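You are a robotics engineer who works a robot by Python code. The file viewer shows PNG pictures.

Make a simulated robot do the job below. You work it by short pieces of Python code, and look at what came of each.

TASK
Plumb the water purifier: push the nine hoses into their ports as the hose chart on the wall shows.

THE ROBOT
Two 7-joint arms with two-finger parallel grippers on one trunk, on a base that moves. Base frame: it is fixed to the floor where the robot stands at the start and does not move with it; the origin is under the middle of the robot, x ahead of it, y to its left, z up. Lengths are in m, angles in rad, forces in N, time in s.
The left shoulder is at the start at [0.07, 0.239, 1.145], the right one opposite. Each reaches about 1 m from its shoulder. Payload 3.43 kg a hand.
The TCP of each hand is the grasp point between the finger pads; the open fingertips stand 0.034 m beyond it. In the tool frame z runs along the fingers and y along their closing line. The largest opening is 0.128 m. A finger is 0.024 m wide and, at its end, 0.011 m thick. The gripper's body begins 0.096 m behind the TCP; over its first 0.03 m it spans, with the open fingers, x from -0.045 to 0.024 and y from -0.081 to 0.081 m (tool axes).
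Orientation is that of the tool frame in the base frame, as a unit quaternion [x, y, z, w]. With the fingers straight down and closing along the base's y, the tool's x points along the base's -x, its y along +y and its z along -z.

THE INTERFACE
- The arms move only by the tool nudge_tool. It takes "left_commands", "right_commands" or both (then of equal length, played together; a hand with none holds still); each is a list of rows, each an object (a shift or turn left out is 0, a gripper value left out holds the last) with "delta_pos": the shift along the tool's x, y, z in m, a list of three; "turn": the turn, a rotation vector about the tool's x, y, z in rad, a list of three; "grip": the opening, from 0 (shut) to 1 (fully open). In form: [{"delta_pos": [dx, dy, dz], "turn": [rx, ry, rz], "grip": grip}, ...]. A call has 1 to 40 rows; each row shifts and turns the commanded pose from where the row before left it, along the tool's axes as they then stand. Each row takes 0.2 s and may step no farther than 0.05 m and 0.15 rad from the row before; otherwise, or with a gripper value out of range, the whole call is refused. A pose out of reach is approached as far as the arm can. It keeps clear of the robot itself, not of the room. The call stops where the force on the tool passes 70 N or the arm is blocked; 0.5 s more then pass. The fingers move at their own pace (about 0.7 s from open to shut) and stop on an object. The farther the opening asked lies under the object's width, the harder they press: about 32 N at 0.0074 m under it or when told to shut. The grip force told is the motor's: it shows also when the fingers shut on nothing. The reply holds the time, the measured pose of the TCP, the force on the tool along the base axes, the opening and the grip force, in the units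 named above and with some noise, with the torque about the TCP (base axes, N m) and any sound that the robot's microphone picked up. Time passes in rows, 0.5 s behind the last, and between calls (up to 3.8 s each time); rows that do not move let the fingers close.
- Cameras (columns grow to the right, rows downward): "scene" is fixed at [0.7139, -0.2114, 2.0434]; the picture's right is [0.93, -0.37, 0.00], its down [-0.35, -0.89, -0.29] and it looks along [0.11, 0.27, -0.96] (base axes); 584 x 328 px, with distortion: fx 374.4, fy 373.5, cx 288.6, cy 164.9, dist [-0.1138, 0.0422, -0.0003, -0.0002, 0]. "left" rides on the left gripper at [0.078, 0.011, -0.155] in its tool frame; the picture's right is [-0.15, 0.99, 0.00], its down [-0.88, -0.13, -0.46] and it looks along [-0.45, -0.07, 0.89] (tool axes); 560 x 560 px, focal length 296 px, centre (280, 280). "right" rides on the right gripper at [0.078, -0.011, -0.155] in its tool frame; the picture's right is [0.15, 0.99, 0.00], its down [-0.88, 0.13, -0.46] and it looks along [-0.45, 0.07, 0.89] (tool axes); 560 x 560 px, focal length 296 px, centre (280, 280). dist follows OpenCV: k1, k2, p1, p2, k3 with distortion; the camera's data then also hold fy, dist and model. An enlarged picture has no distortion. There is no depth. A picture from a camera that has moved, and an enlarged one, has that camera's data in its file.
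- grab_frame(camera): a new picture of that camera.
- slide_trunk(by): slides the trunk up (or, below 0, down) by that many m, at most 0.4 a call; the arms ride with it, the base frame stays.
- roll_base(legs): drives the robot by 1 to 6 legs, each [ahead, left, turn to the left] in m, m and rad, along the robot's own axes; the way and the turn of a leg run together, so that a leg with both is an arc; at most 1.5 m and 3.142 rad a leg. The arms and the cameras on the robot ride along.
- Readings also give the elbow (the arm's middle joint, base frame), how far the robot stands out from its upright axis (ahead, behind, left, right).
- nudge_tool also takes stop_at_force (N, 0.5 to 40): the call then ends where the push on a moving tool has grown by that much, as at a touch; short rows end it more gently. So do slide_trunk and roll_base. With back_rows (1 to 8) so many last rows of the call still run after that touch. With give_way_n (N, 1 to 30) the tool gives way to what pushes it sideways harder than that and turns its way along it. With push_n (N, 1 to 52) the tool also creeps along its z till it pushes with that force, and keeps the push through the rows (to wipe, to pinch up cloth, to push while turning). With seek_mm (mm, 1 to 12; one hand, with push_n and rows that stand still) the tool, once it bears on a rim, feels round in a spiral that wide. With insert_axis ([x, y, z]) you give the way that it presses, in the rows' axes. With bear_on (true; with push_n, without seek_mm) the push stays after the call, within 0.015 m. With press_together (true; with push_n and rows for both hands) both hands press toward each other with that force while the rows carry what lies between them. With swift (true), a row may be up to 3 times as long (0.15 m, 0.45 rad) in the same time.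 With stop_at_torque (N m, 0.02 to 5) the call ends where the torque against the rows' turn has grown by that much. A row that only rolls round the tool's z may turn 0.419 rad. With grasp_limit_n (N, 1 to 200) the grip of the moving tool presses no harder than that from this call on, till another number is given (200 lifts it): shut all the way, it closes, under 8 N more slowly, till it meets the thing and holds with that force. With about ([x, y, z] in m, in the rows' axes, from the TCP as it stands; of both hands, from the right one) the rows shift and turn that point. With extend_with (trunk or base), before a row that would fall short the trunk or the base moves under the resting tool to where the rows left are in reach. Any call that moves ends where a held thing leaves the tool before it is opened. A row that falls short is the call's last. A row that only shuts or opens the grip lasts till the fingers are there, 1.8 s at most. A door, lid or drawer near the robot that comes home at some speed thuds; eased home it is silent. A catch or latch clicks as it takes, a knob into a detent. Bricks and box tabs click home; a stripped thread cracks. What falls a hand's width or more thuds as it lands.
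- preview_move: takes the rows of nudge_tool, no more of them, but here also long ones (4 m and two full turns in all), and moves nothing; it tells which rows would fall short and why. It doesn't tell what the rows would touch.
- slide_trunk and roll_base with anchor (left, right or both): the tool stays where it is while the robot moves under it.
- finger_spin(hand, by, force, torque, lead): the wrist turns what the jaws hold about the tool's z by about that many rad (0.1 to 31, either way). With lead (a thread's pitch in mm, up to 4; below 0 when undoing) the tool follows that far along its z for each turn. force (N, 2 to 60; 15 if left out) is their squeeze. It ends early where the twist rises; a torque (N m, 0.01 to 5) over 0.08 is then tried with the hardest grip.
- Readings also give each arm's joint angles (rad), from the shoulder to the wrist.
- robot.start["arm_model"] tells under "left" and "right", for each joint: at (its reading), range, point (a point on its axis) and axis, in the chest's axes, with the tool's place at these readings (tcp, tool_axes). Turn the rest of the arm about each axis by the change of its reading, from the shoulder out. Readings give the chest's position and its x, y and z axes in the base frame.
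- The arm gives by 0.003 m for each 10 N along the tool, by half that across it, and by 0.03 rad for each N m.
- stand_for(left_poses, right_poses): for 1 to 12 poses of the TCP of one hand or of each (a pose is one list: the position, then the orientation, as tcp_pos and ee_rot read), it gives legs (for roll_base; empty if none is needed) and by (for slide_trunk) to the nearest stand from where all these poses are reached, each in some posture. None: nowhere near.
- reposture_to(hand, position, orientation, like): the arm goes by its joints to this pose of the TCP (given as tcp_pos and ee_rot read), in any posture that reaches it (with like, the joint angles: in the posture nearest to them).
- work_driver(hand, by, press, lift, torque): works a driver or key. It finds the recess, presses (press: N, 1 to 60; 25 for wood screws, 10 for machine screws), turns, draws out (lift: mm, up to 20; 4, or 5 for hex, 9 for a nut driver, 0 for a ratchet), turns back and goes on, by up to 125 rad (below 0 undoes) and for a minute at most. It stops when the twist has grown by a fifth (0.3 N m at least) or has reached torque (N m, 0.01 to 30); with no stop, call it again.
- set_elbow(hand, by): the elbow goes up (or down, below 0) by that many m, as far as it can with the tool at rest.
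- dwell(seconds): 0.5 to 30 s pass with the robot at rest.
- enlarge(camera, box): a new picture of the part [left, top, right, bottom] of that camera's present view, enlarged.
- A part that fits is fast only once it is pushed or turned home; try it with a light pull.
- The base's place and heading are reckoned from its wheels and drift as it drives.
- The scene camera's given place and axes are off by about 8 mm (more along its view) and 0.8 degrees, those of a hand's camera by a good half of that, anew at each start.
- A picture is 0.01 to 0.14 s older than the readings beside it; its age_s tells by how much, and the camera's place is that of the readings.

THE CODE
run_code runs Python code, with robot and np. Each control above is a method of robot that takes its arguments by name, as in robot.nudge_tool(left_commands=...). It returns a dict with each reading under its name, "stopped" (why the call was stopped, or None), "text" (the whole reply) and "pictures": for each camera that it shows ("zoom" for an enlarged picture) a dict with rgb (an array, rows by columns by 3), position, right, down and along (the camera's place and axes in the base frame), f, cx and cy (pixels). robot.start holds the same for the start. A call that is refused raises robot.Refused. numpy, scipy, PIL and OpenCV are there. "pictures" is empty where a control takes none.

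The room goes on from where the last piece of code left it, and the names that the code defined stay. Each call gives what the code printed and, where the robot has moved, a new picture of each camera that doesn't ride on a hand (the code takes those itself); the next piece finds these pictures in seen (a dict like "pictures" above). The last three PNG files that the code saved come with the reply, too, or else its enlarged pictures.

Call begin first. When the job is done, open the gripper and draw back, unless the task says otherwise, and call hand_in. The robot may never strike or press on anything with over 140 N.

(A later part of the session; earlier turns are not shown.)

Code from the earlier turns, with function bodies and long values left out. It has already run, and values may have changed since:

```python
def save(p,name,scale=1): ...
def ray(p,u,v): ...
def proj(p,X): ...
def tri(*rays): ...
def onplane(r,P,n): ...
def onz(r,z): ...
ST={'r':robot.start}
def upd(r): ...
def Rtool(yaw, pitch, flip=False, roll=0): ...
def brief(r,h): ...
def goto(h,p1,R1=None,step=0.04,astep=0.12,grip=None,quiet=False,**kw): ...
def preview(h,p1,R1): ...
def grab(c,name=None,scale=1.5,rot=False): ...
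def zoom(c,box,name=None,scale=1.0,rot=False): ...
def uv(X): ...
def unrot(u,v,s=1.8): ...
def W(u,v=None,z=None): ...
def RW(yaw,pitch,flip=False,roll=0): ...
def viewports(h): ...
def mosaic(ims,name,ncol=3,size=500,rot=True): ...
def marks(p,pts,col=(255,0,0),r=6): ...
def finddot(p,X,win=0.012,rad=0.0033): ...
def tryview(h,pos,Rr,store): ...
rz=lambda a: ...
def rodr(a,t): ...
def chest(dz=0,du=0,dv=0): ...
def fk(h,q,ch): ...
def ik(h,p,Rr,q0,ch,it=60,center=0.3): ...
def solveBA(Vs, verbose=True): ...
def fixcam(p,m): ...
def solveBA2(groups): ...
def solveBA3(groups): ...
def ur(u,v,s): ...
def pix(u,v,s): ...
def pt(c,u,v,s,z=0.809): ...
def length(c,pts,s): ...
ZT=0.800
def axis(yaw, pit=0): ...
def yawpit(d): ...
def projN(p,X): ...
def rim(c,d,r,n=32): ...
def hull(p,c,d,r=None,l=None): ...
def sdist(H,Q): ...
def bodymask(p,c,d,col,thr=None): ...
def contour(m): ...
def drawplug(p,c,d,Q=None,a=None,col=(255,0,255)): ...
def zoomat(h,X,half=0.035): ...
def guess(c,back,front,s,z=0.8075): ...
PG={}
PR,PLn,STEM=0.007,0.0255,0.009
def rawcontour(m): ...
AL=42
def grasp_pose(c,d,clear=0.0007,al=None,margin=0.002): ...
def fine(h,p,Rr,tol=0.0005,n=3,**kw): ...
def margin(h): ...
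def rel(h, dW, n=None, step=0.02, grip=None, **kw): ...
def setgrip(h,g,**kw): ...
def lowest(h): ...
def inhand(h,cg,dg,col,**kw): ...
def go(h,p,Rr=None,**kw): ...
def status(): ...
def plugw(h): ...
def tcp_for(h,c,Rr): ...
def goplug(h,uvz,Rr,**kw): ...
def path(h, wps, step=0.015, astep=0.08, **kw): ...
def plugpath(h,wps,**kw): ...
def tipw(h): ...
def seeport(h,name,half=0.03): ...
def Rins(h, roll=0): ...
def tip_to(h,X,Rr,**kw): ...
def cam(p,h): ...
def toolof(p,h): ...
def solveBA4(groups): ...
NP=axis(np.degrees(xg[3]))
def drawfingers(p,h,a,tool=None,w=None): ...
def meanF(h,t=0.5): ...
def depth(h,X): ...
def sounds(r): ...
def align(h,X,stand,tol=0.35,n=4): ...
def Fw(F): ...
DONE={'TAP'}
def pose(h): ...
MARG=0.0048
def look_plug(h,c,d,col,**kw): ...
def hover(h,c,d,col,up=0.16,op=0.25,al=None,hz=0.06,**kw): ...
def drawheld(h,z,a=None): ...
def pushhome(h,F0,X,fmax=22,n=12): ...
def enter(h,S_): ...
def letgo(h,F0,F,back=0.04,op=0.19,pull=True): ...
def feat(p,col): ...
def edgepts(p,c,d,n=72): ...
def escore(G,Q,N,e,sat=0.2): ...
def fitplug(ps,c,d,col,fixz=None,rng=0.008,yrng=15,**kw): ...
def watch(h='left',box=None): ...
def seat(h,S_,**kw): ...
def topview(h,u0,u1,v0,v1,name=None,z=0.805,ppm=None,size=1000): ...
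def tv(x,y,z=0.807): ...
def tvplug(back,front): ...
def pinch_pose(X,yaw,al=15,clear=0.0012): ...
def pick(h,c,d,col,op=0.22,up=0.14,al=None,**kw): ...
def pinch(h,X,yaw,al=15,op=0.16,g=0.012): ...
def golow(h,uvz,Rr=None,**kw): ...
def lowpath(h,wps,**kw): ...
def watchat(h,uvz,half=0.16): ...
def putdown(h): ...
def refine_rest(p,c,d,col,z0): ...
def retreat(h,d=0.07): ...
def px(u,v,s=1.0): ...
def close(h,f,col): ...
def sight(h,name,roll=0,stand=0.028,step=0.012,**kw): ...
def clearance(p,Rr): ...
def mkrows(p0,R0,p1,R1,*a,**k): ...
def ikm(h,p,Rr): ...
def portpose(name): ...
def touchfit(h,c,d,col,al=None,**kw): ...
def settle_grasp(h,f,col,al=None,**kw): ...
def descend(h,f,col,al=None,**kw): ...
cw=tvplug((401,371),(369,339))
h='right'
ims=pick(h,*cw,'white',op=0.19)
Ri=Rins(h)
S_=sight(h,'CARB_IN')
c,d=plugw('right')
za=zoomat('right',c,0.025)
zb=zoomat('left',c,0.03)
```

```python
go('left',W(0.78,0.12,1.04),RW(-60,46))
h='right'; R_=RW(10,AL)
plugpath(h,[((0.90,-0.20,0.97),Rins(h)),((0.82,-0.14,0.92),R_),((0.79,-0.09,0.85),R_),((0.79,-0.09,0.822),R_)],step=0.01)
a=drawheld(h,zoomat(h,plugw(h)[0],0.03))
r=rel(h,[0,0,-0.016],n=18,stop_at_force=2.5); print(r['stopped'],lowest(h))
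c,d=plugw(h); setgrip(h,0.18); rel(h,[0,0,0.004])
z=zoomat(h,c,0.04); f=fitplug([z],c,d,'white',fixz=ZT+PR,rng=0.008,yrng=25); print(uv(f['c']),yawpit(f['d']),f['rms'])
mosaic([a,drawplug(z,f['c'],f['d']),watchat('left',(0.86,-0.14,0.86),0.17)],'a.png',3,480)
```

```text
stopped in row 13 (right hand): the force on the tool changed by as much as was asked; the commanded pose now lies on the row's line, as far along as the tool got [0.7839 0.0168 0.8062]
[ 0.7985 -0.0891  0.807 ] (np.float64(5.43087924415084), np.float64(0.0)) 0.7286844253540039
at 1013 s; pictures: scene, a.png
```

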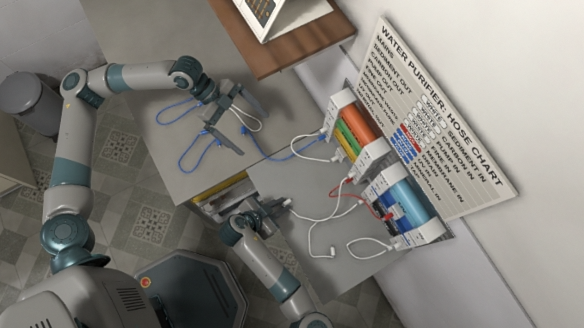

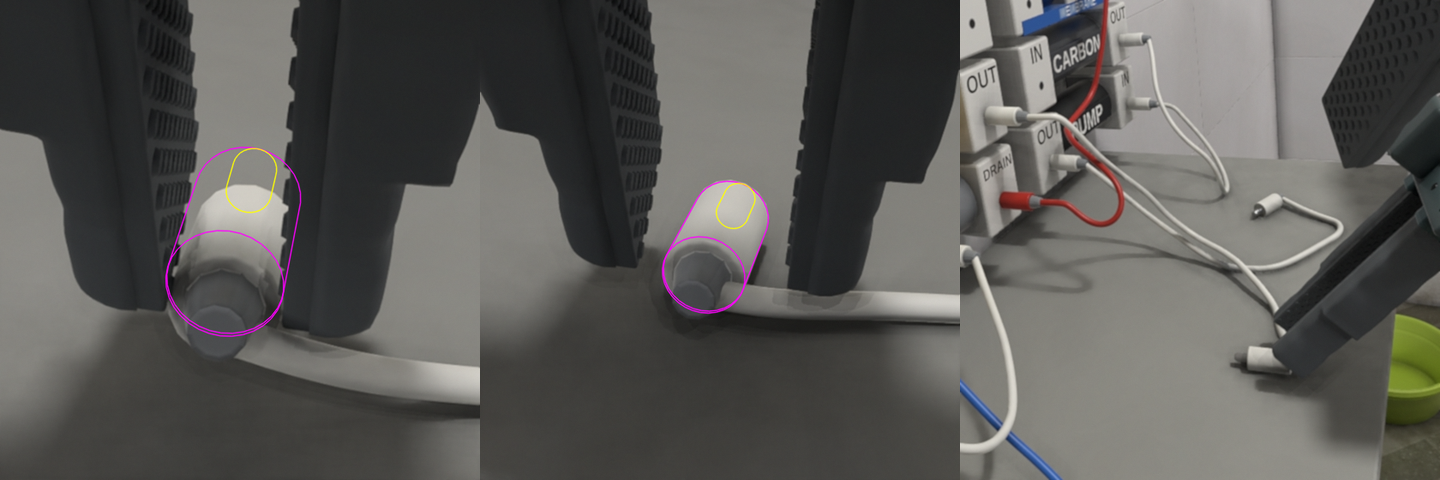

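```python
rel(h,[0,0,0.012],n=2)
f=descend(h,f,'white',rng=0.004,yrng=5); assert f['touch'] and f['rms']>0.4
ims=[close(h,f,'white')]; Ri=Rins(h)
def held(h): return drawheld(h,zoomat(h,plugw(h)[0],0.03))
for wp in [[(0.805,-0.09,0.92),(0.82,-0.10,1.02)],[(0.85,-0.17,1.06),(0.90,-0.217,1.04)],[(0.93,-0.217,0.97)]]:
    plugpath(h,[(x,Ri) for x in wp],step=0.01); ims.append(held(h))
S_=sight(h,'CARB_IN')
mosaic(ims+[S_['im'],watchat('left',(0.92,-0.19,0.90),0.17)],'a.png',3,420)
```

```text
touch False z 0.8034 shift [ 5.3 -1.2 -5.9] cg [ 0.6  0.2 36. ] pitch 0.0 dy -0.00 score 0.72
Traceback (most recent call last):
  File "code96", line 3, in <module>
    f=descend(h,f,'white',rng=0.004,yrng=5); assert f['touch'] and f['rms']>0.4
                                                    ^^^^^^^^^^^^^^^^^^^^^^^^^^^
AssertionError
at 1018 s; pictures: scene, 2387_zoom.png, 2393_zoom.png
```

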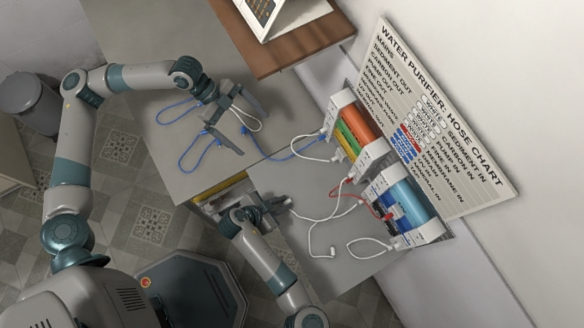

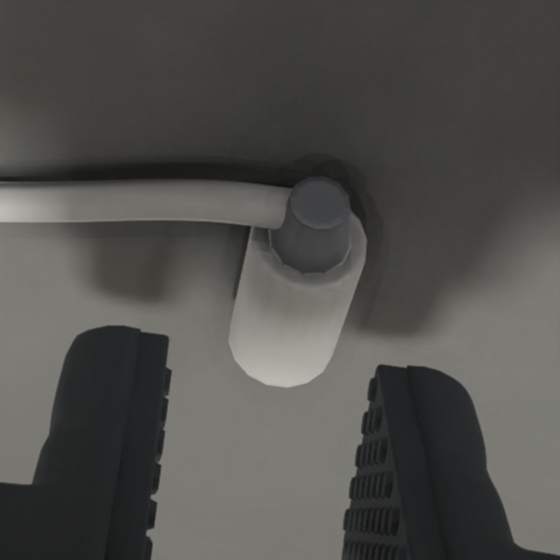

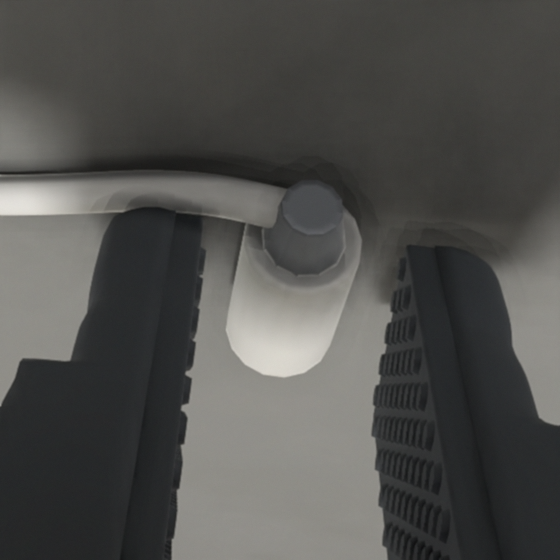

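```python
rel(h,[0,0,0.015],n=2)
z=zoomat(h,f['c']); g=fitplug([z],f['c']*[1,1,0]+[0,0,0.807]+f['d']*0.006,f['d'],'white',fixz=ZT+PR,rng=0.008,yrng=5); print(uv(g['c']),yawpit(g['d']),g['rms'])
p,Rr=grasp_pose(g['c'],g['d'],clear=0.018,margin=-0.004); rel(h,p-z['tool'][0],step=0.004); rel(h,[0,0,-0.012],n=3,stop_at_force=4)
f=touchfit(h,g['c'],g['d'],'white',rng=0.004,yrng=5); assert f['touch']
f['cg']=f['cg']+pose(h)[1].inv().apply(f['shift']*[1,1,0]); f['shift'][:2]=0
a=close(h,f,'white')
R_=RW(50,AL); plugpath(h,[((0.80,-0.07,0.83),R_),((0.80,-0.07,0.814),R_)],step=0.006,astep=0.08)
r=rel(h,[0,0,-0.012],n=14,stop_at_force=2.5); print(r['stopped'],lowest(h))
c,d=plugw(h); setgrip(h,0.18); rel(h,[0,0,0.004])
f=settle_grasp(h,touchfit(h,c,d,'white',rng=0.006,yrng=15),'white',rng=0.005,yrng=10)
mosaic([a,f['im']],'a.png',2,450)
```

```text
[ 0.802  -0.0856  0.807 ] (np.float64(5.100559167755945), np.float64(0.0)) 0.655787467956543
  touch True z 0.7990 shift [ 9.1 -0.4 -9.3] cg [ 0.1  0.1 35.5] pitch 3.1 dy -0.00 score 0.77
  width 0.0128 0.0128 None
stopped in row 10 (right hand): the force on the tool changed by as much as was asked; the commanded pose now lies on the row's line, as far along as the tool got [0.8038 0.0455 0.8014]
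  touch True z 0.8001 shift [ 4.2 -3.8 -4.8] cg [ 0.4  2.7 35.6] pitch 1.8 dy 0.11 score 0.68
  touch True z 0.8002 shift [-0.7 -1.5 -0.4] cg [ 0.8  5.1 35.5] pitch 1.0 dy 0.22 score 0.54
at 1040 s; pictures: scene, a.png
```

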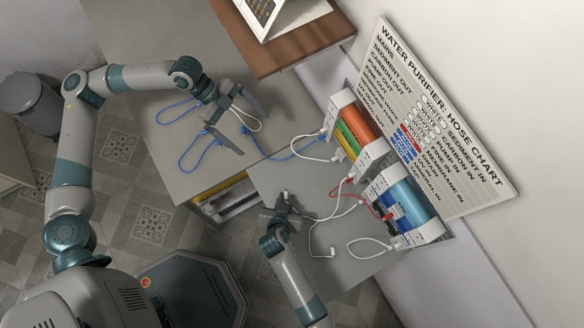

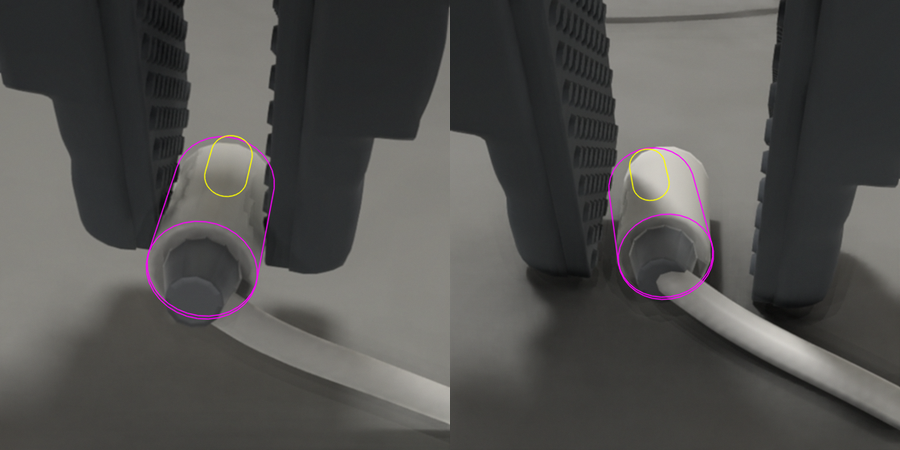

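```python
setgrip(h,0.22); rel(h,[0,0,0.04],step=0.01)
f=look_plug(h,f['c']*[1,1,0]+[0,0,0.807],f['d'],'white',rng=0.008,yrng=20); assert f['rms']>0.5
setgrip(h,0.19)
f=descend(h,f,'white',rng=0.004,yrng=5); assert f['touch'] and f['rms']>0.5
ims=[close(h,f,'white')]; Ri=Rins(h)
def held(h): return drawheld(h,zoomat(h,plugw(h)[0],0.03))
Rc=pose(h)[1]
for wp in [[((0.805,-0.07,0.92),Rc),((0.82,-0.09,1.03),Rc)],[((0.85,-0.17,1.07),RW(20,AL)),((0.90,-0.217,1.05),Ri)],[((0.93,-0.217,0.97),Ri)]]:
    plugpath(h,wp,step=0.01); ims.append(held(h))
S_=sight(h,'CARB_IN')
mosaic(ims+[S_['im'],watchat('left',(0.92,-0.19,0.90),0.17)],'a.png',3,420)
```

```text
plug [ 0.805  -0.0666  0.807 ] yaw 55.9 rms 0.57 moved [ 0.7 -1.7  0. ]
  touch True z 0.7999 shift [-0.3 -0.2 -0.8] cg [ 0.3 -0.2 35.6] pitch 2.2 dy -0.01 score 0.65
  width 0.0126 0.0126 None
   CARB_IN seen-model [ 0.  -0.8 -0.7] port-tip [27.4  3.  -0.7]
at 1063 s; pictures: scene, a.png
```

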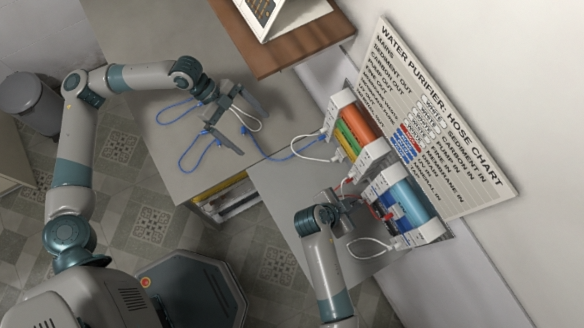

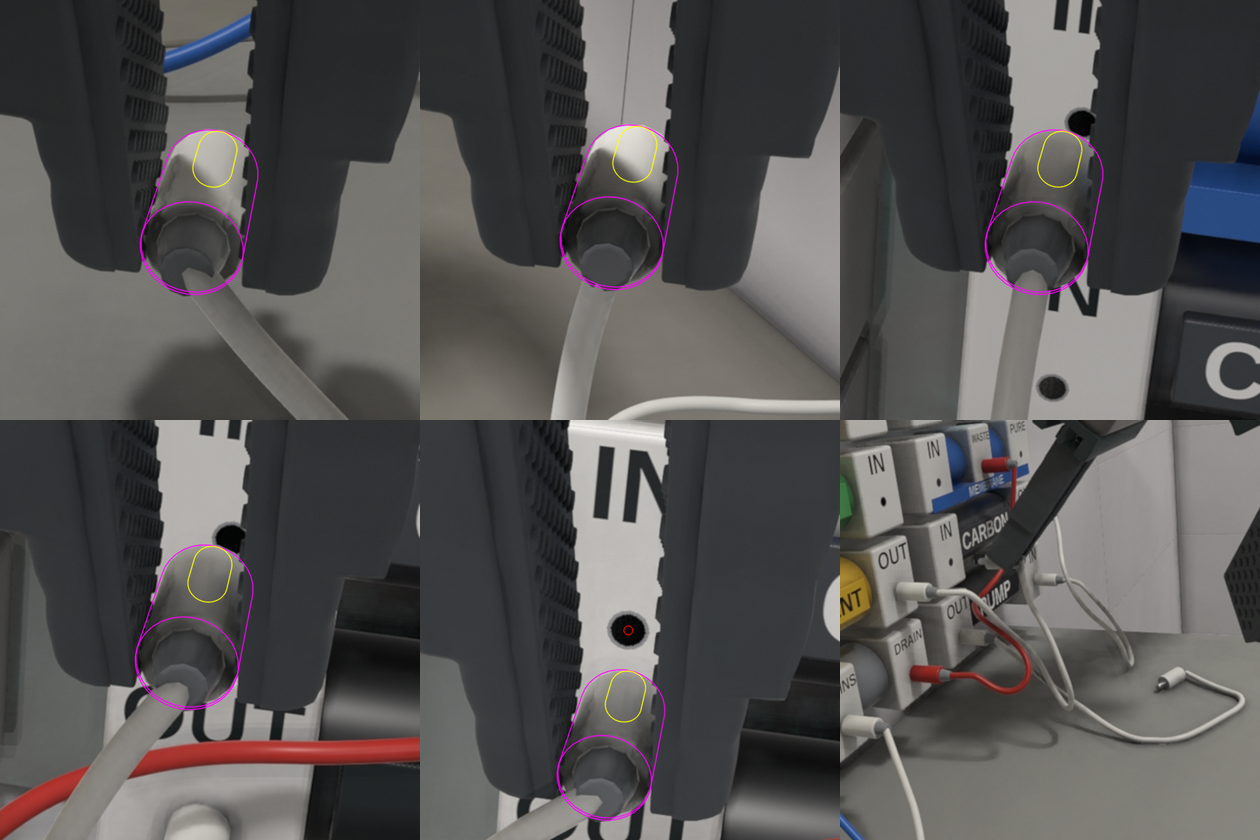

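```python
ok,im=seat(h,S_); print(ok)
if ok:
    retreat(h); go(h,W(0.83,-0.26,1.04),RW(0,8),grip=1.0); topview('right',0.70,1.0,-0.44,-0.04,'b.png',size=750)
    mosaic([im,watchat('left',(0.90,-0.2,0.88),0.17)],'a.png',2,450)
```

```text
entered [ 1.5 -0.2  1. ] [-1.6 -0.2  1.3] []
False
at 1068 s; pictures: scene
```

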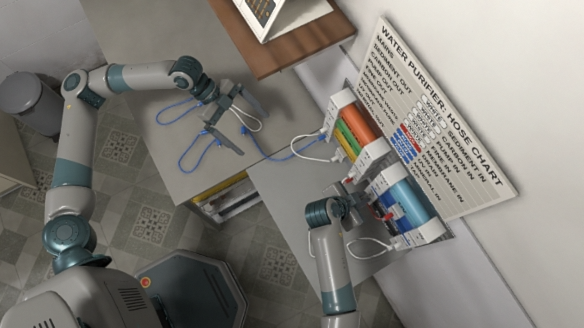

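```python
go('left',W(0.88,-0.01,1.02),RW(-74,50))
zb=zoomat('left',S_['X']-NP*0.008,0.022); print(depth(h,S_['X']))
mosaic([marks(zb,[S_['X']]),held(h)],'a.png',2,560)
```

```text
[1.6004 0.2552 0.5344]
at 1070 s; pictures: scene, a.png
```

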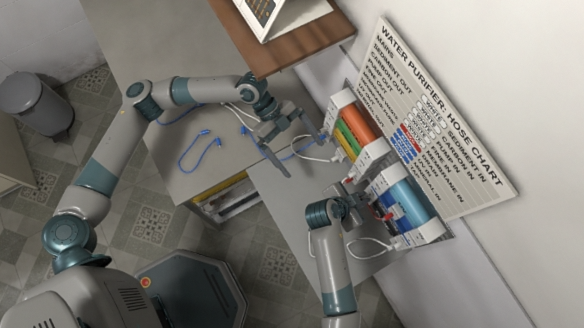

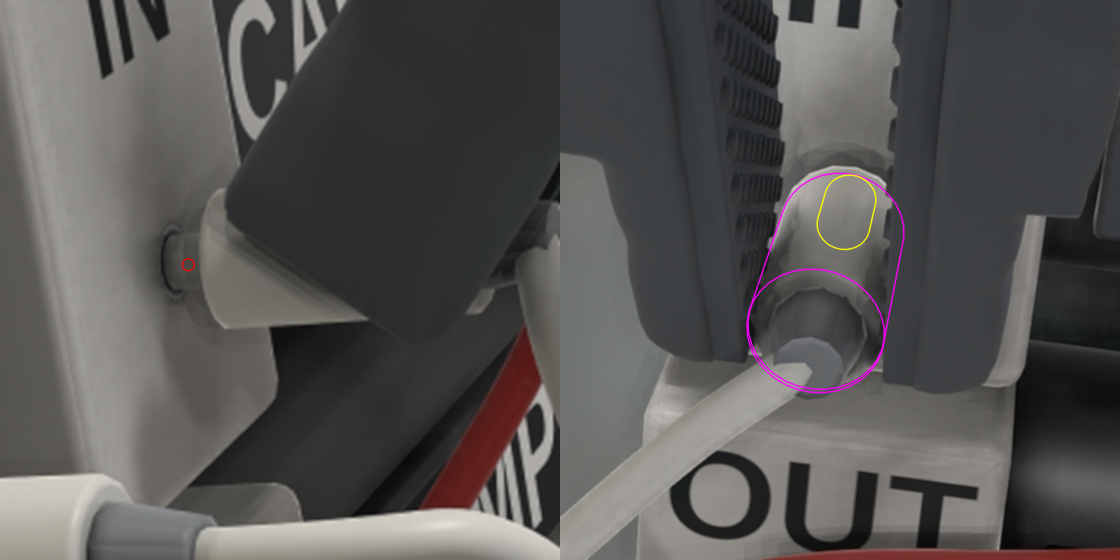

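```python
def finish(h,S_,**kw):
    F0=ST['F0']; snap,F=pushhome(h,F0,S_['X']); ST['F']=F
    if not snap: return False,None
    r=rel(h,NP*0.001,n=2); F=Fw(np.array(r[h+'_wrist_force'])-F0)
    im=letgo(h,F0,F,**kw); DONE.add(S_['name']); return True,im
ok,im=finish(h,S_); print(ok)
if ok:
    b=zoomat('left',S_['X']-NP*0.012,0.03)['rgb']
    go('left',W(0.78,0.12,1.04),RW(-60,46))
    retreat(h); go(h,W(0.83,-0.26,1.04),RW(0,8),grip=1.0); topview('right',0.70,1.0,-0.44,-0.04,'b.png',size=750)
    mosaic([im,b,watchat('left',(0.90,-0.2,0.88),0.17)],'a.png',3,420)
```

```text
[1.5 0.1 0.4] [-3.8  0.6  0.3]  []
    [ 2.3 -0.3  0.6] [-7.7  1.1  1.1]  []
    [ 3.3 -0.1  0.8] [-9.9  1.5  1.6]  []
    [ 5.6 -0.1 -0. ] [-8.8  0.9  0.4]  []
    [ 7.   0.5 -0.4] [-8.9 -0.1  0.8]  ['heard: snap']
   pull [ 3.1  1.5 -1.3] moved -0.5 mm
True
at 1085 s; pictures: scene, b.png, a.png
```

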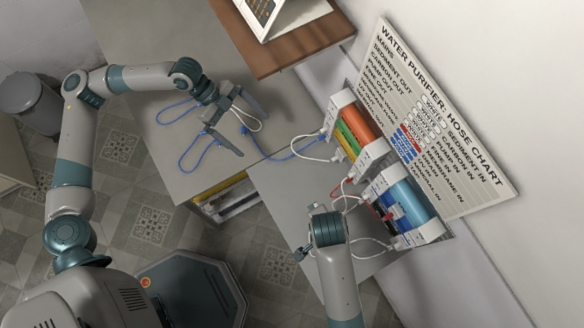

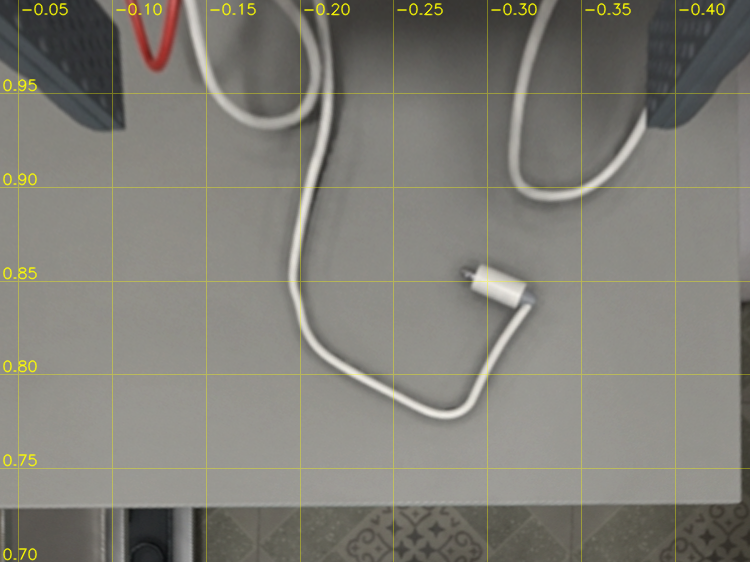

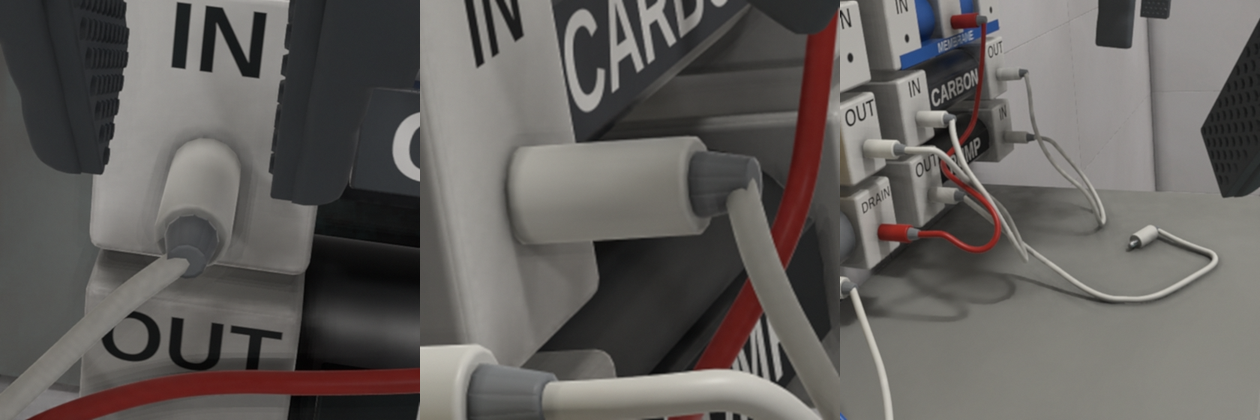

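```python
cw=tvplug((521,295),(477,276))
za=zoomat('right',cw[0],0.05); zb=zoomat('left',cw[0],0.05)
f=fitplug([za],*cw,'white',fixz=0.807); print(uv(f['c']),yawpit(f['d']),f['rms'])
p,Rr=grasp_pose(f['c'],f['d'],margin=MARG); go(h,p+[0,0,0.15],Rr,grip=0.2); go(h,p+[0,0,0.06],Rr)
zc=zoomat('right',cw[0],0.04)
f=fitplug([za,zc],f['c'],f['d'],'white'); print(uv(f['c']),yawpit(f['d']),f['rms'])
mosaic([drawplug(z,f['c'],f['d']) for z in(za,zb,zc)],'a.png',3,480)
```

```text
[ 0.8467 -0.3058  0.807 ] (np.float64(66.83405233737615), np.float64(0.0)) 0.9625115990638733
[ 0.848  -0.3061  0.8036] (np.float64(66.208068580414), np.float64(-2.2376265742370327)) 0.7461926937103271
at 1089 s; pictures: scene, a.png
```

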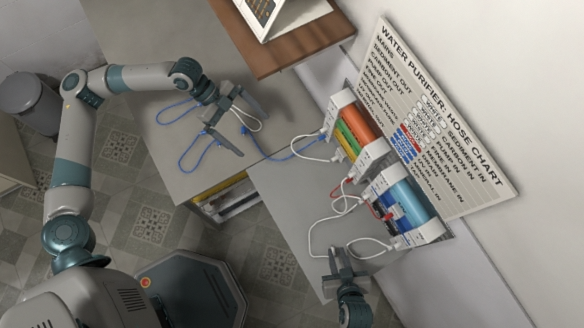

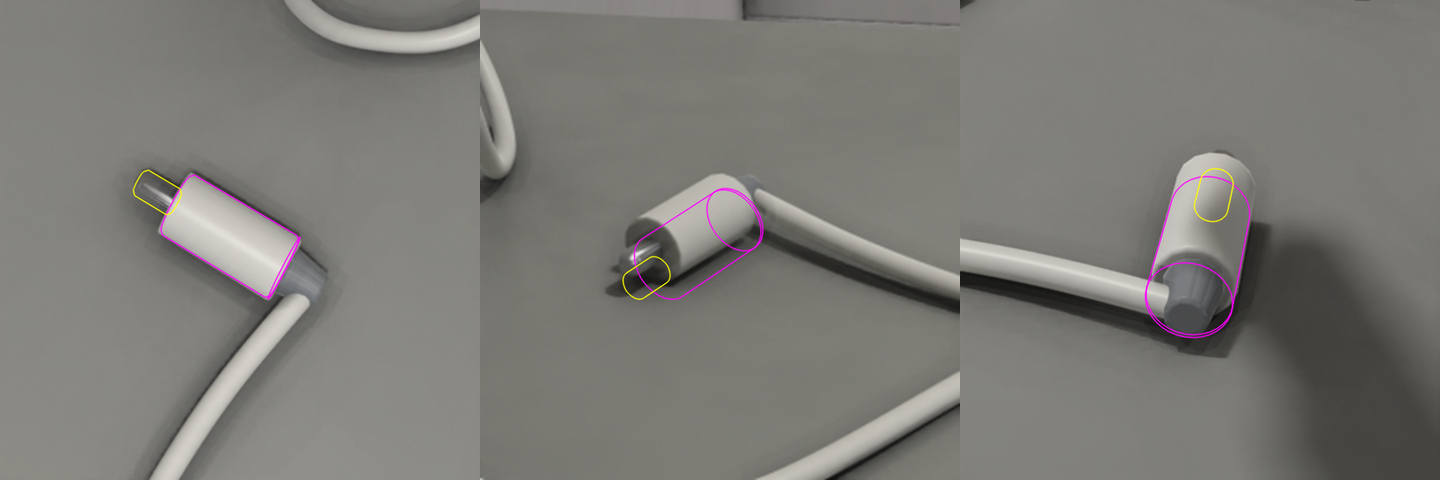

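```python
def turnplug(h,f,col,uvt,yaw,op=0.19):
    p,Rr=grasp_pose(f['c'],f['d'],clear=0.020,margin=-0.002); go(h,p,Rr,step=0.015,grip=op)
    z=zoomat(h,f['c']); g=fitplug([z],f['c'],f['d'],col,fixz=ZT+PR,rng=0.004,yrng=5)
    p,_=grasp_pose(g['c'],g['d'],clear=0.005,margin=-0.001); rel(h,p-z['tool'][0],step=0.004,stop_at_force=4)
    f=touchfit(h,g['c'],g['d'],col,rng=0.004,yrng=5); ST['f']=f; assert f['touch']
    f['cg']=f['cg']+pose(h)[1].inv().apply(f['shift']*[1,1,0]); f['shift'][:2]=0
    a=close(h,f,col); R_=RW(yaw,AL)
    plugpath(h,[((uvt[0],uvt[1],0.83),R_),((uvt[0],uvt[1],0.814),R_)],step=0.006,astep=0.08)
    r=rel(h,[0,0,-0.012],n=14,stop_at_force=2.5)
    c,d=plugw(h); setgrip(h,0.22); rel(h,[0,0,0.045],step=0.01); setgrip(h,op)
    g=look_plug(h,c*[1,1,0]+[0,0,0.807],d,col,rng=0.01,yrng=25); return g,a
f=look_plug(h,W(0.8467,-0.3058,0.807),axis(66.8),'white')
g,a=turnplug(h,f,'white',(0.85,-0.31),10)
mosaic([a,g['im']],'a.png',2,450)
```

```text
plug [ 0.849  -0.3051  0.807 ] yaw 66.0 rms 0.71 moved [2.2 1.1 0. ]
  touch True z 0.8008 shift [ 3.2 -0.6 -4. ] cg [ 0.  -0.5 35.6] pitch 2.9 dy -0.02 score 0.70
  width 0.0126 0.0126 None
  plug [ 0.8505 -0.3086  0.807 ] yaw 10.2 rms 0.79 moved [0.6 1.  0. ]
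at 1106 s; pictures: scene, a.png
```

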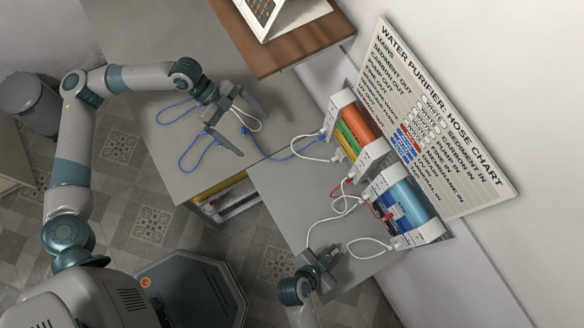

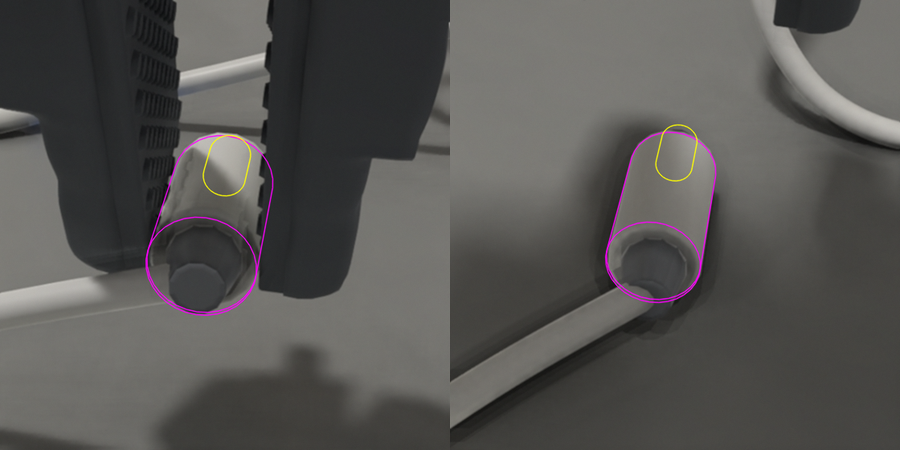

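```python
f=descend(h,g,'white',rng=0.004,yrng=5); assert f['touch'] and f['rms']>0.5
ims=[close(h,f,'white')]; Ri=Rins(h)
for wp in [[((0.85,-0.31,0.92),Ri),((0.85,-0.29,1.02),Ri)],[((0.86,-0.18,1.04),Ri),((0.90,-0.137,1.03),Ri)]]:
    plugpath(h,wp,step=0.01,stop_at_force=4); ims.append(held(h))
S_=sight(h,'FINE_IN')
mosaic(ims[1:]+[S_['im'],watchat('left',(0.92,-0.17,0.92),0.15)],'a.png',2,480); print(meanF(h))
```

```text
touch True z 0.8005 shift [-0.5 -0.1 -0.6] cg [ 0.3  0.3 36. ] pitch 0.5 dy 0.01 score 0.81
  width 0.0126 0.0126 None
   FINE_IN seen-model [ 0.  -0.7  1.2] port-tip [25.6  3.4  1.1]
[ 0.24  0.22 -0.29]
at 1132 s; pictures: scene, a.png
```

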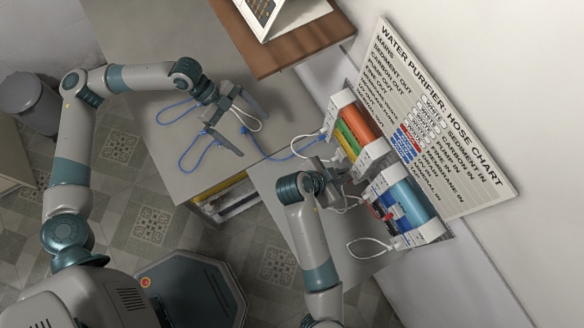

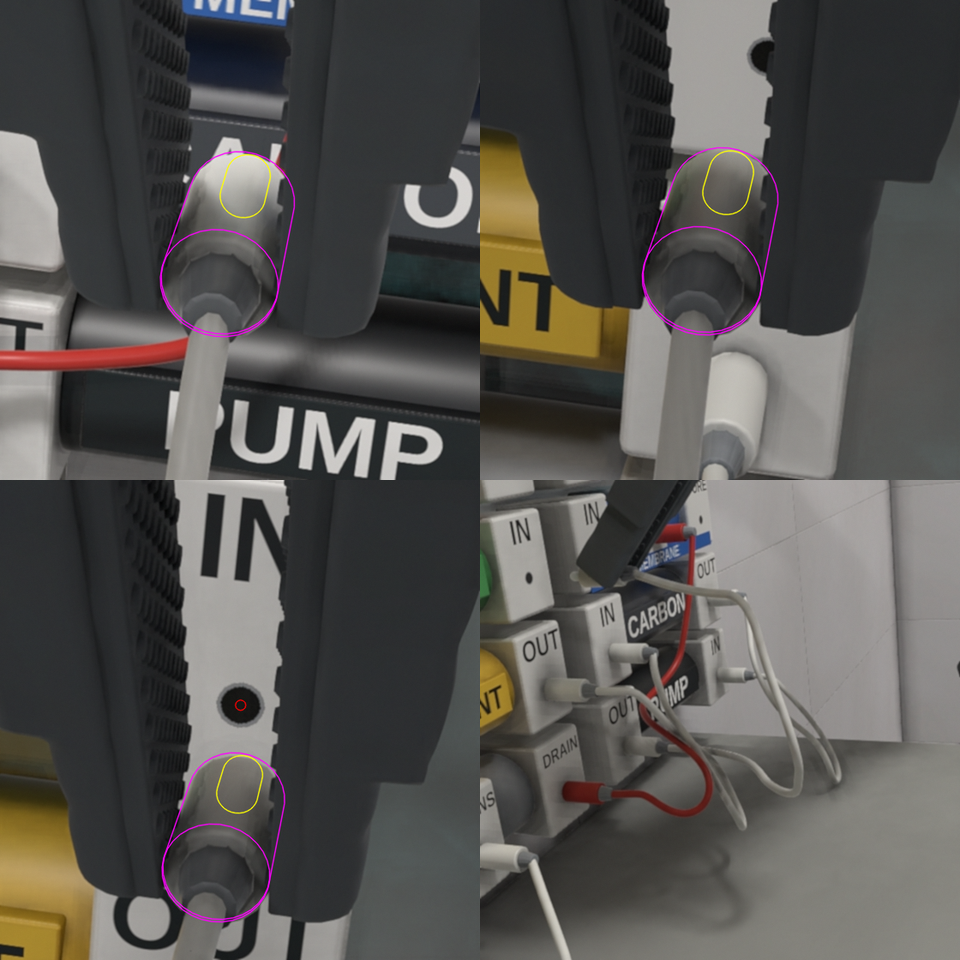

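```python
ok,im=seat(h,S_); print(ok)
if ok:
    retreat(h); go(h,W(0.76,-0.42,1.10),RW(35,40),grip=1.0)
    mosaic([im,watchat('left',(0.92,-0.17,0.92),0.2)],'a.png',2,450)
    go('left',W(0.72,0.26,1.06),RW(0,0)); topview('left',0.56,0.96,0.06,0.48,'b.png',size=800)
print(sorted(DONE))
```

```text
entered [ 4.2 -0.5 -1.2] [-0.8  0.3 -0.3] []
    [ 4.  -0.2 -1.3] [-3.   0.7 -0.7]  []
    [ 5.2 -0.1 -1.6] [-8.2  0.2 -2.3]  []
    [ 5.6 -0.3 -1.1] [-10.8  -1.   -1.2]  []
    [ 7.8  0.3 -1.3] [-8.   0.8 -1.5]  ['heard: snap']
   pull [ 2.6 -0.1 -1.9] moved -0.2 mm
True
['CARB_IN', 'CARB_OUT', 'DRAIN', 'FINE_IN', 'MAINS', 'PUMP_IN', 'PUMP_OUT', 'SED_IN', 'SED_OUT', 'TAP', 'WASTE']
at 1154 s; pictures: scene, a.png, b.png
```

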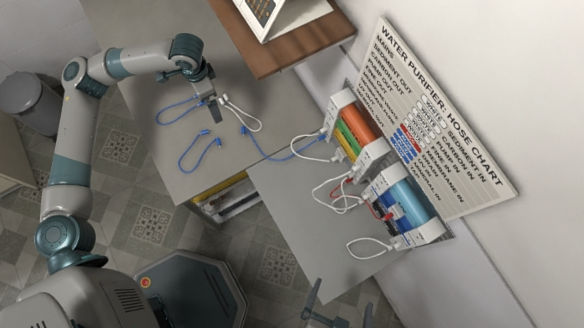

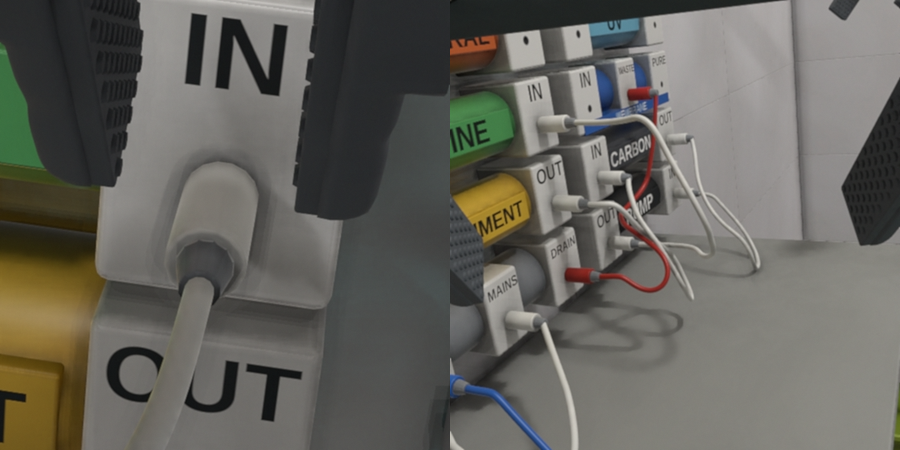

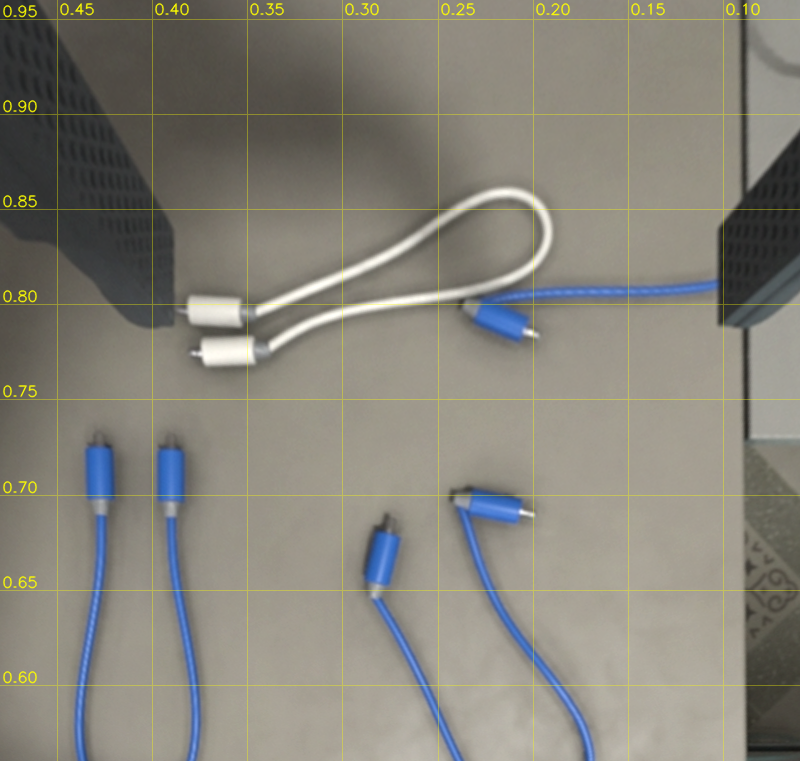

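```python
PG['B3l']=tvplug((100,497),(99,449));PG['B3r']=tvplug((171,499),(171,451));PG['B1a']=tvplug((378,583),(386,535))
h='left'
a=pinch(h,tv(385,303,0.803),-82,al=10,op=0.14)
lowpath(h,[((0.77,0.265,0.806),RW(-85,10)),((0.745,0.245,0.803),RW(-95,10))],step=0.006,astep=0.06)
setgrip(h,0.14); rel(h,[0,0,0.06],step=0.012)
go('left',W(0.72,0.28,1.06),RW(0,0),grip=1.0); topview('left',0.60,0.94,0.08,0.48,'b.png',size=700);
```

```text
pinch z 0.8049 True
  w 0.0001 23.4
at 1170 s; pictures: scene, b.png
```

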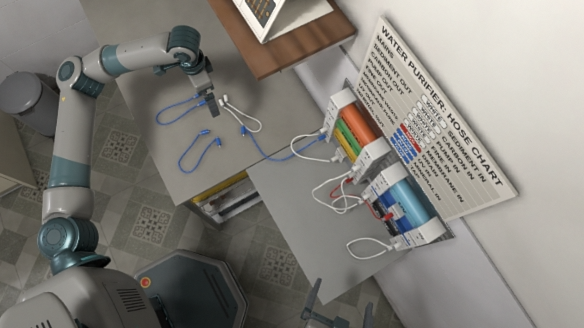

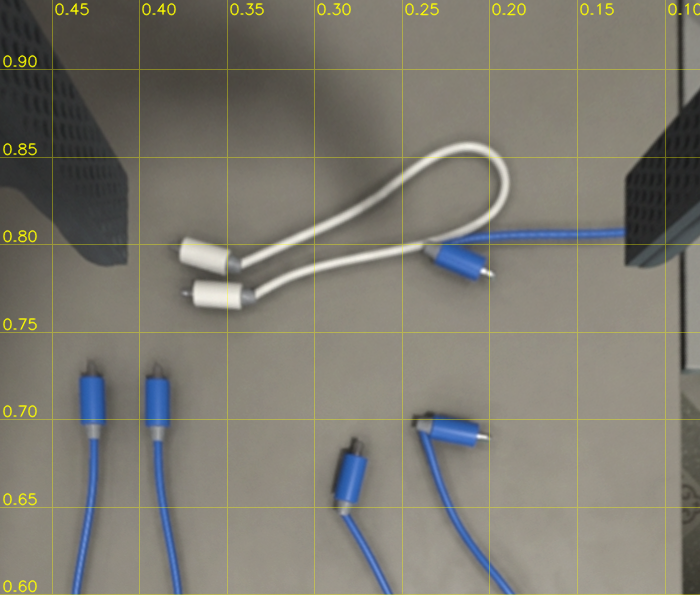

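```python
a=pinch(h,tv(388,254,0.803),-78,al=10,op=0.12)
if ST['r']['left_width']>0.003:
    lowpath(h,[((0.77,0.262,0.806),RW(-85,10)),((0.742,0.245,0.803),RW(-95,10))],step=0.006,astep=0.06)
setgrip(h,0.14); rel(h,[0,0,0.06],step=0.012); mosaic([a],'a.png',1,350)
go('left',W(0.72,0.28,1.06),RW(0,0),grip=1.0); topview('left',0.60,0.94,0.08,0.48,'b.png',size=700);
```

```text
pinch z 0.7999 True
  w 0.0038 32.6
at 1188 s; pictures: scene, a.png, b.png
```

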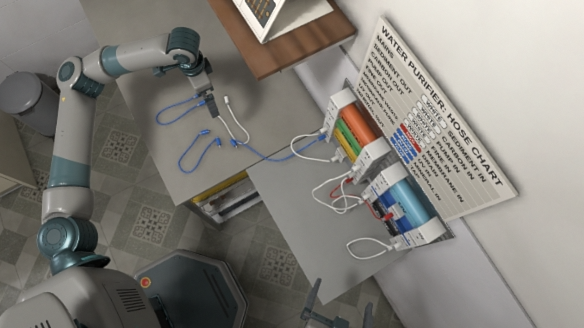

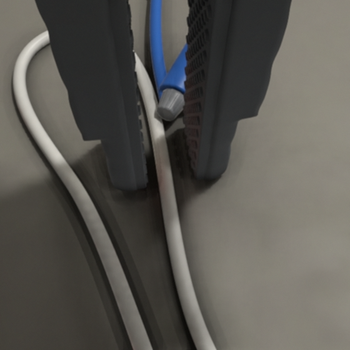

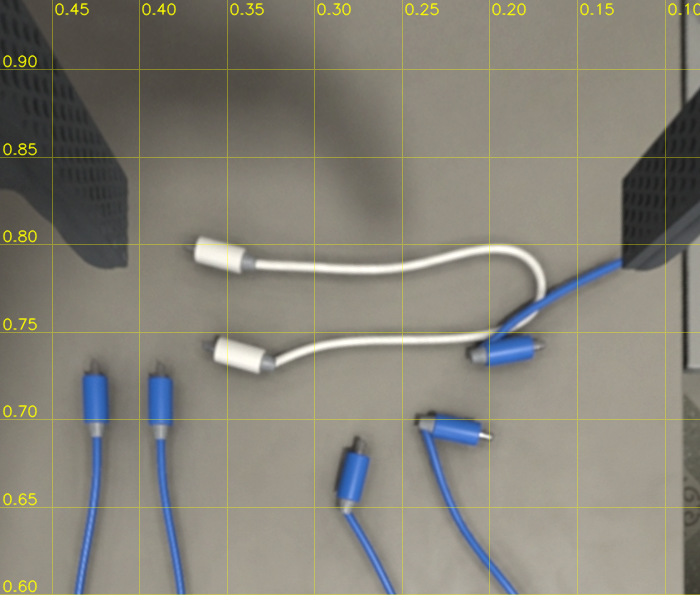

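```python
cw=tvplug((242,258),(197,248)); p,Rr=grasp_pose(*cw,margin=MARG); print(uv(cw[0]),yawpit(cw[1]),ikm('left',p,Rr))
h='left'; go(h,W(0.79,0.33,1.0),RW(40,30))
ims=pick(h,*cw,'white',up=0.10); Rc=pose(h)[1]
plugpath(h,[((0.80,0.42,0.85),Rc),((0.79,0.42,0.95),RW(50,AL)),((0.77,0.36,1.08),RW(15,AL)),((0.76,0.32,1.21),RW(0,AL))],step=0.012,astep=0.1)
ims.append(held(h)); mosaic(ims,'a.png',3,400); status()
```

```text
[0.7947 0.3543 0.807 ] (np.float64(77.4711922908482), np.float64(0.0)) (np.float64(0.0), array([1.46, 1.39, 0.69, 0.77, 1.99, 0.36, 0.79]))
  plug [0.7933 0.3557 0.807 ] yaw 74.3 rms 0.74 moved [-1.5  1.2  0. ]
  touch True z 0.8009 shift [-0.4  0.3 -0.7] cg [ 0.2  0.4 35.9] pitch 0.9 dy 0.02 score 0.82
  width 0.0124 0.0124 None
left tcp [0.735 0.319 1.235] elb [0.36 0.45 1.19] F [0.6, -0.3, -0.6] w 0.0124 marg [1.15 1.2  1.5  0.62 1.37 0.38 2.51]
right tcp [ 0.76  -0.419  1.1  ] elb [ 0.51 -0.78  1.12] F [-0.4, -0.1, 0.5] w 0.1279 marg [1.55 1.37 1.63 0.31 1.46 0.56 2.42]
at 1210 s; pictures: scene, a.png
```

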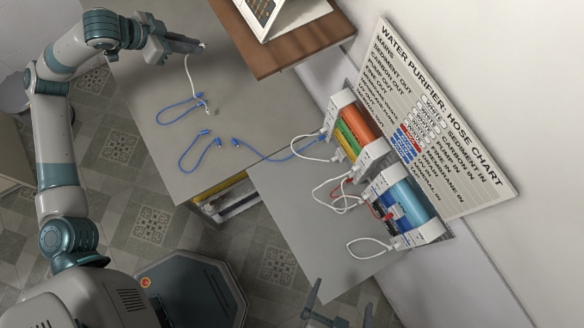

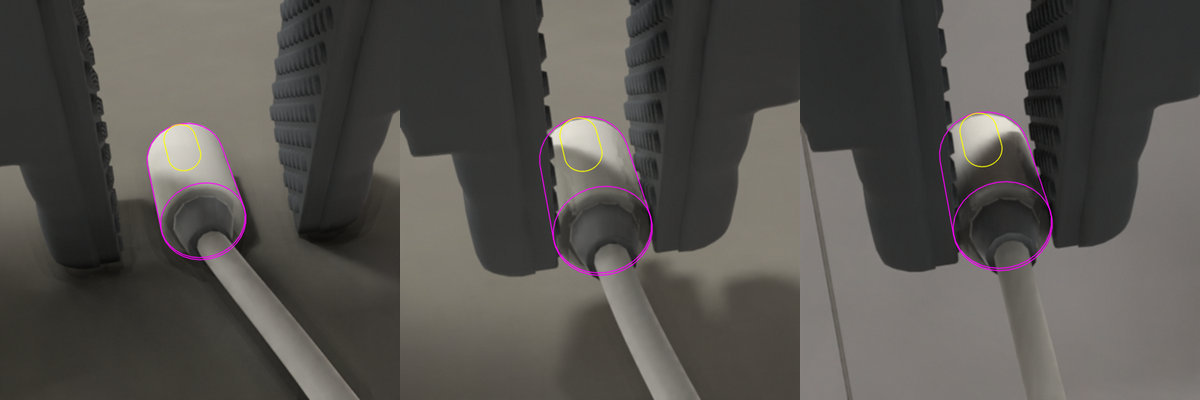

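```python
go('right',W(0.74,-0.56,1.10),RW(35,40))
Ri=Rins(h); Rl=RW(-30,AL)
plugpath(h,[((0.79,0.05,1.22),Ri),((0.86,-0.28,1.21),Rl),((0.885,-0.31,1.19),Rl)],step=0.015); upd(robot.dwell(seconds=2))
plugpath(h,[((0.885,-0.30,1.165),Rl),((0.87,-0.20,1.135),Rl),((0.85,-0.10,1.07),Rl),((0.83,-0.02,0.99),RW(-10,AL)),((0.81,0.05,0.92),RW(10,AL))],step=0.012)
go('right',W(0.81,-0.30,1.03),RW(0,8)); topview('right',0.70,0.98,-0.42,0.02,'b.png',size=800); status()
```

```text
left tcp [0.786 0.048 0.947] elb [0.54 0.34 1.09] F [0.3, -0.4, 0.3] w 0.0121 marg [1.61 1.28 1.17 0.22 2.12 0.36 1.49]
right tcp [ 0.809 -0.298  1.031] elb [ 0.65 -0.6   1.19] F [0.7, 0.3, 0.3] w 0.1279 marg [1.32 0.85 1.19 0.81 1.33 0.26 1.76]
at 1237 s; pictures: scene, b.png
```

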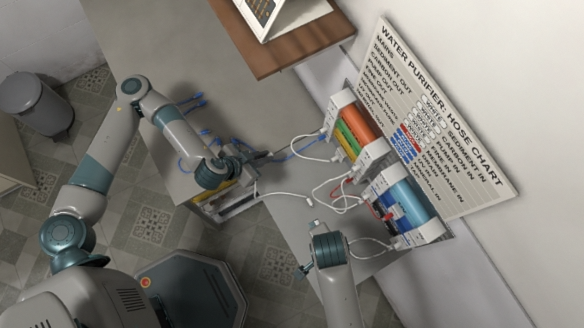

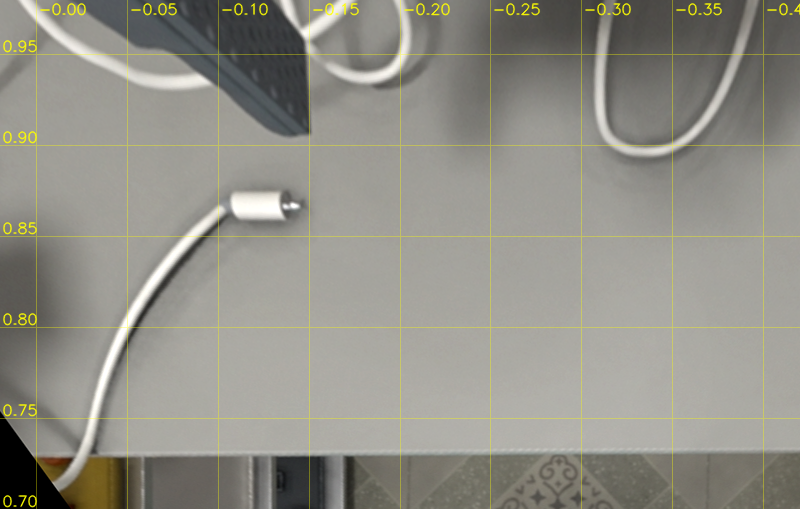

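```python
go('right',W(0.72,-0.45,1.05),RW(20,40))
h='left'; Rl=RW(-15,AL)
plugpath(h,[((0.82,-0.02,1.0),RW(0,AL)),((0.84,-0.06,1.12),Rl),((0.84,-0.08,1.22),Rl),((0.84,-0.15,1.32),Rl)],step=0.012); upd(robot.dwell(seconds=4))
Rf=RW(0,90-AL,flip=True); DOWN=np.array([0,0,-1.0])
print('plug axis in tool',Rf.inv().apply(DOWN))
for pos in [(0.76,-0.15,1.0),(0.70,-0.15,1.05)]:
    q0=np.array(ST['r']['right_joint angles']); q0[6]-=np.pi
    q,err,m,pts=ik('right',W(*pos),Rf,q0,chest(),it=80); print(q.round(2),err,m.round(2))
go('right',W(0.72,-0.25,0.99),RW(25,48))
z1=zoomat('right',W(0.78,-0.14,0.98),0.09); mosaic([z1['rgb'],grab('right')['rgb']],'a.png',2,560); status()
```

```text
plug axis in tool [-0.7431 -0.      0.6691]
[ 1.95  0.08 -1.91  2.08  0.99 -1.5  -1.04] 3.9044093477680755e-16 [1.01 0.49 0.65 0.43 1.87 0.51 1.96]
[ 2.14  0.04 -1.88  2.21  1.17 -1.49 -0.92] 4.527476919856763e-16 [0.82 0.44 0.69 0.31 1.69 0.52 2.08]
left tcp [ 0.813 -0.143  1.349] elb [0.6  0.17 1.33] F [0.1, -0.3, -0.8] w 0.012 marg [0.94 0.8  1.44 0.88 1.45 0.25 2.04]
right tcp [ 0.72  -0.249  0.989] elb [ 0.62 -0.65  1.09] F [0.2, 0.3, 0.2] w 0.1279 marg [1.54 0.97 1.18 0.07 2.11 0.43 1.65]
at 1254 s; pictures: scene, a.png
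```

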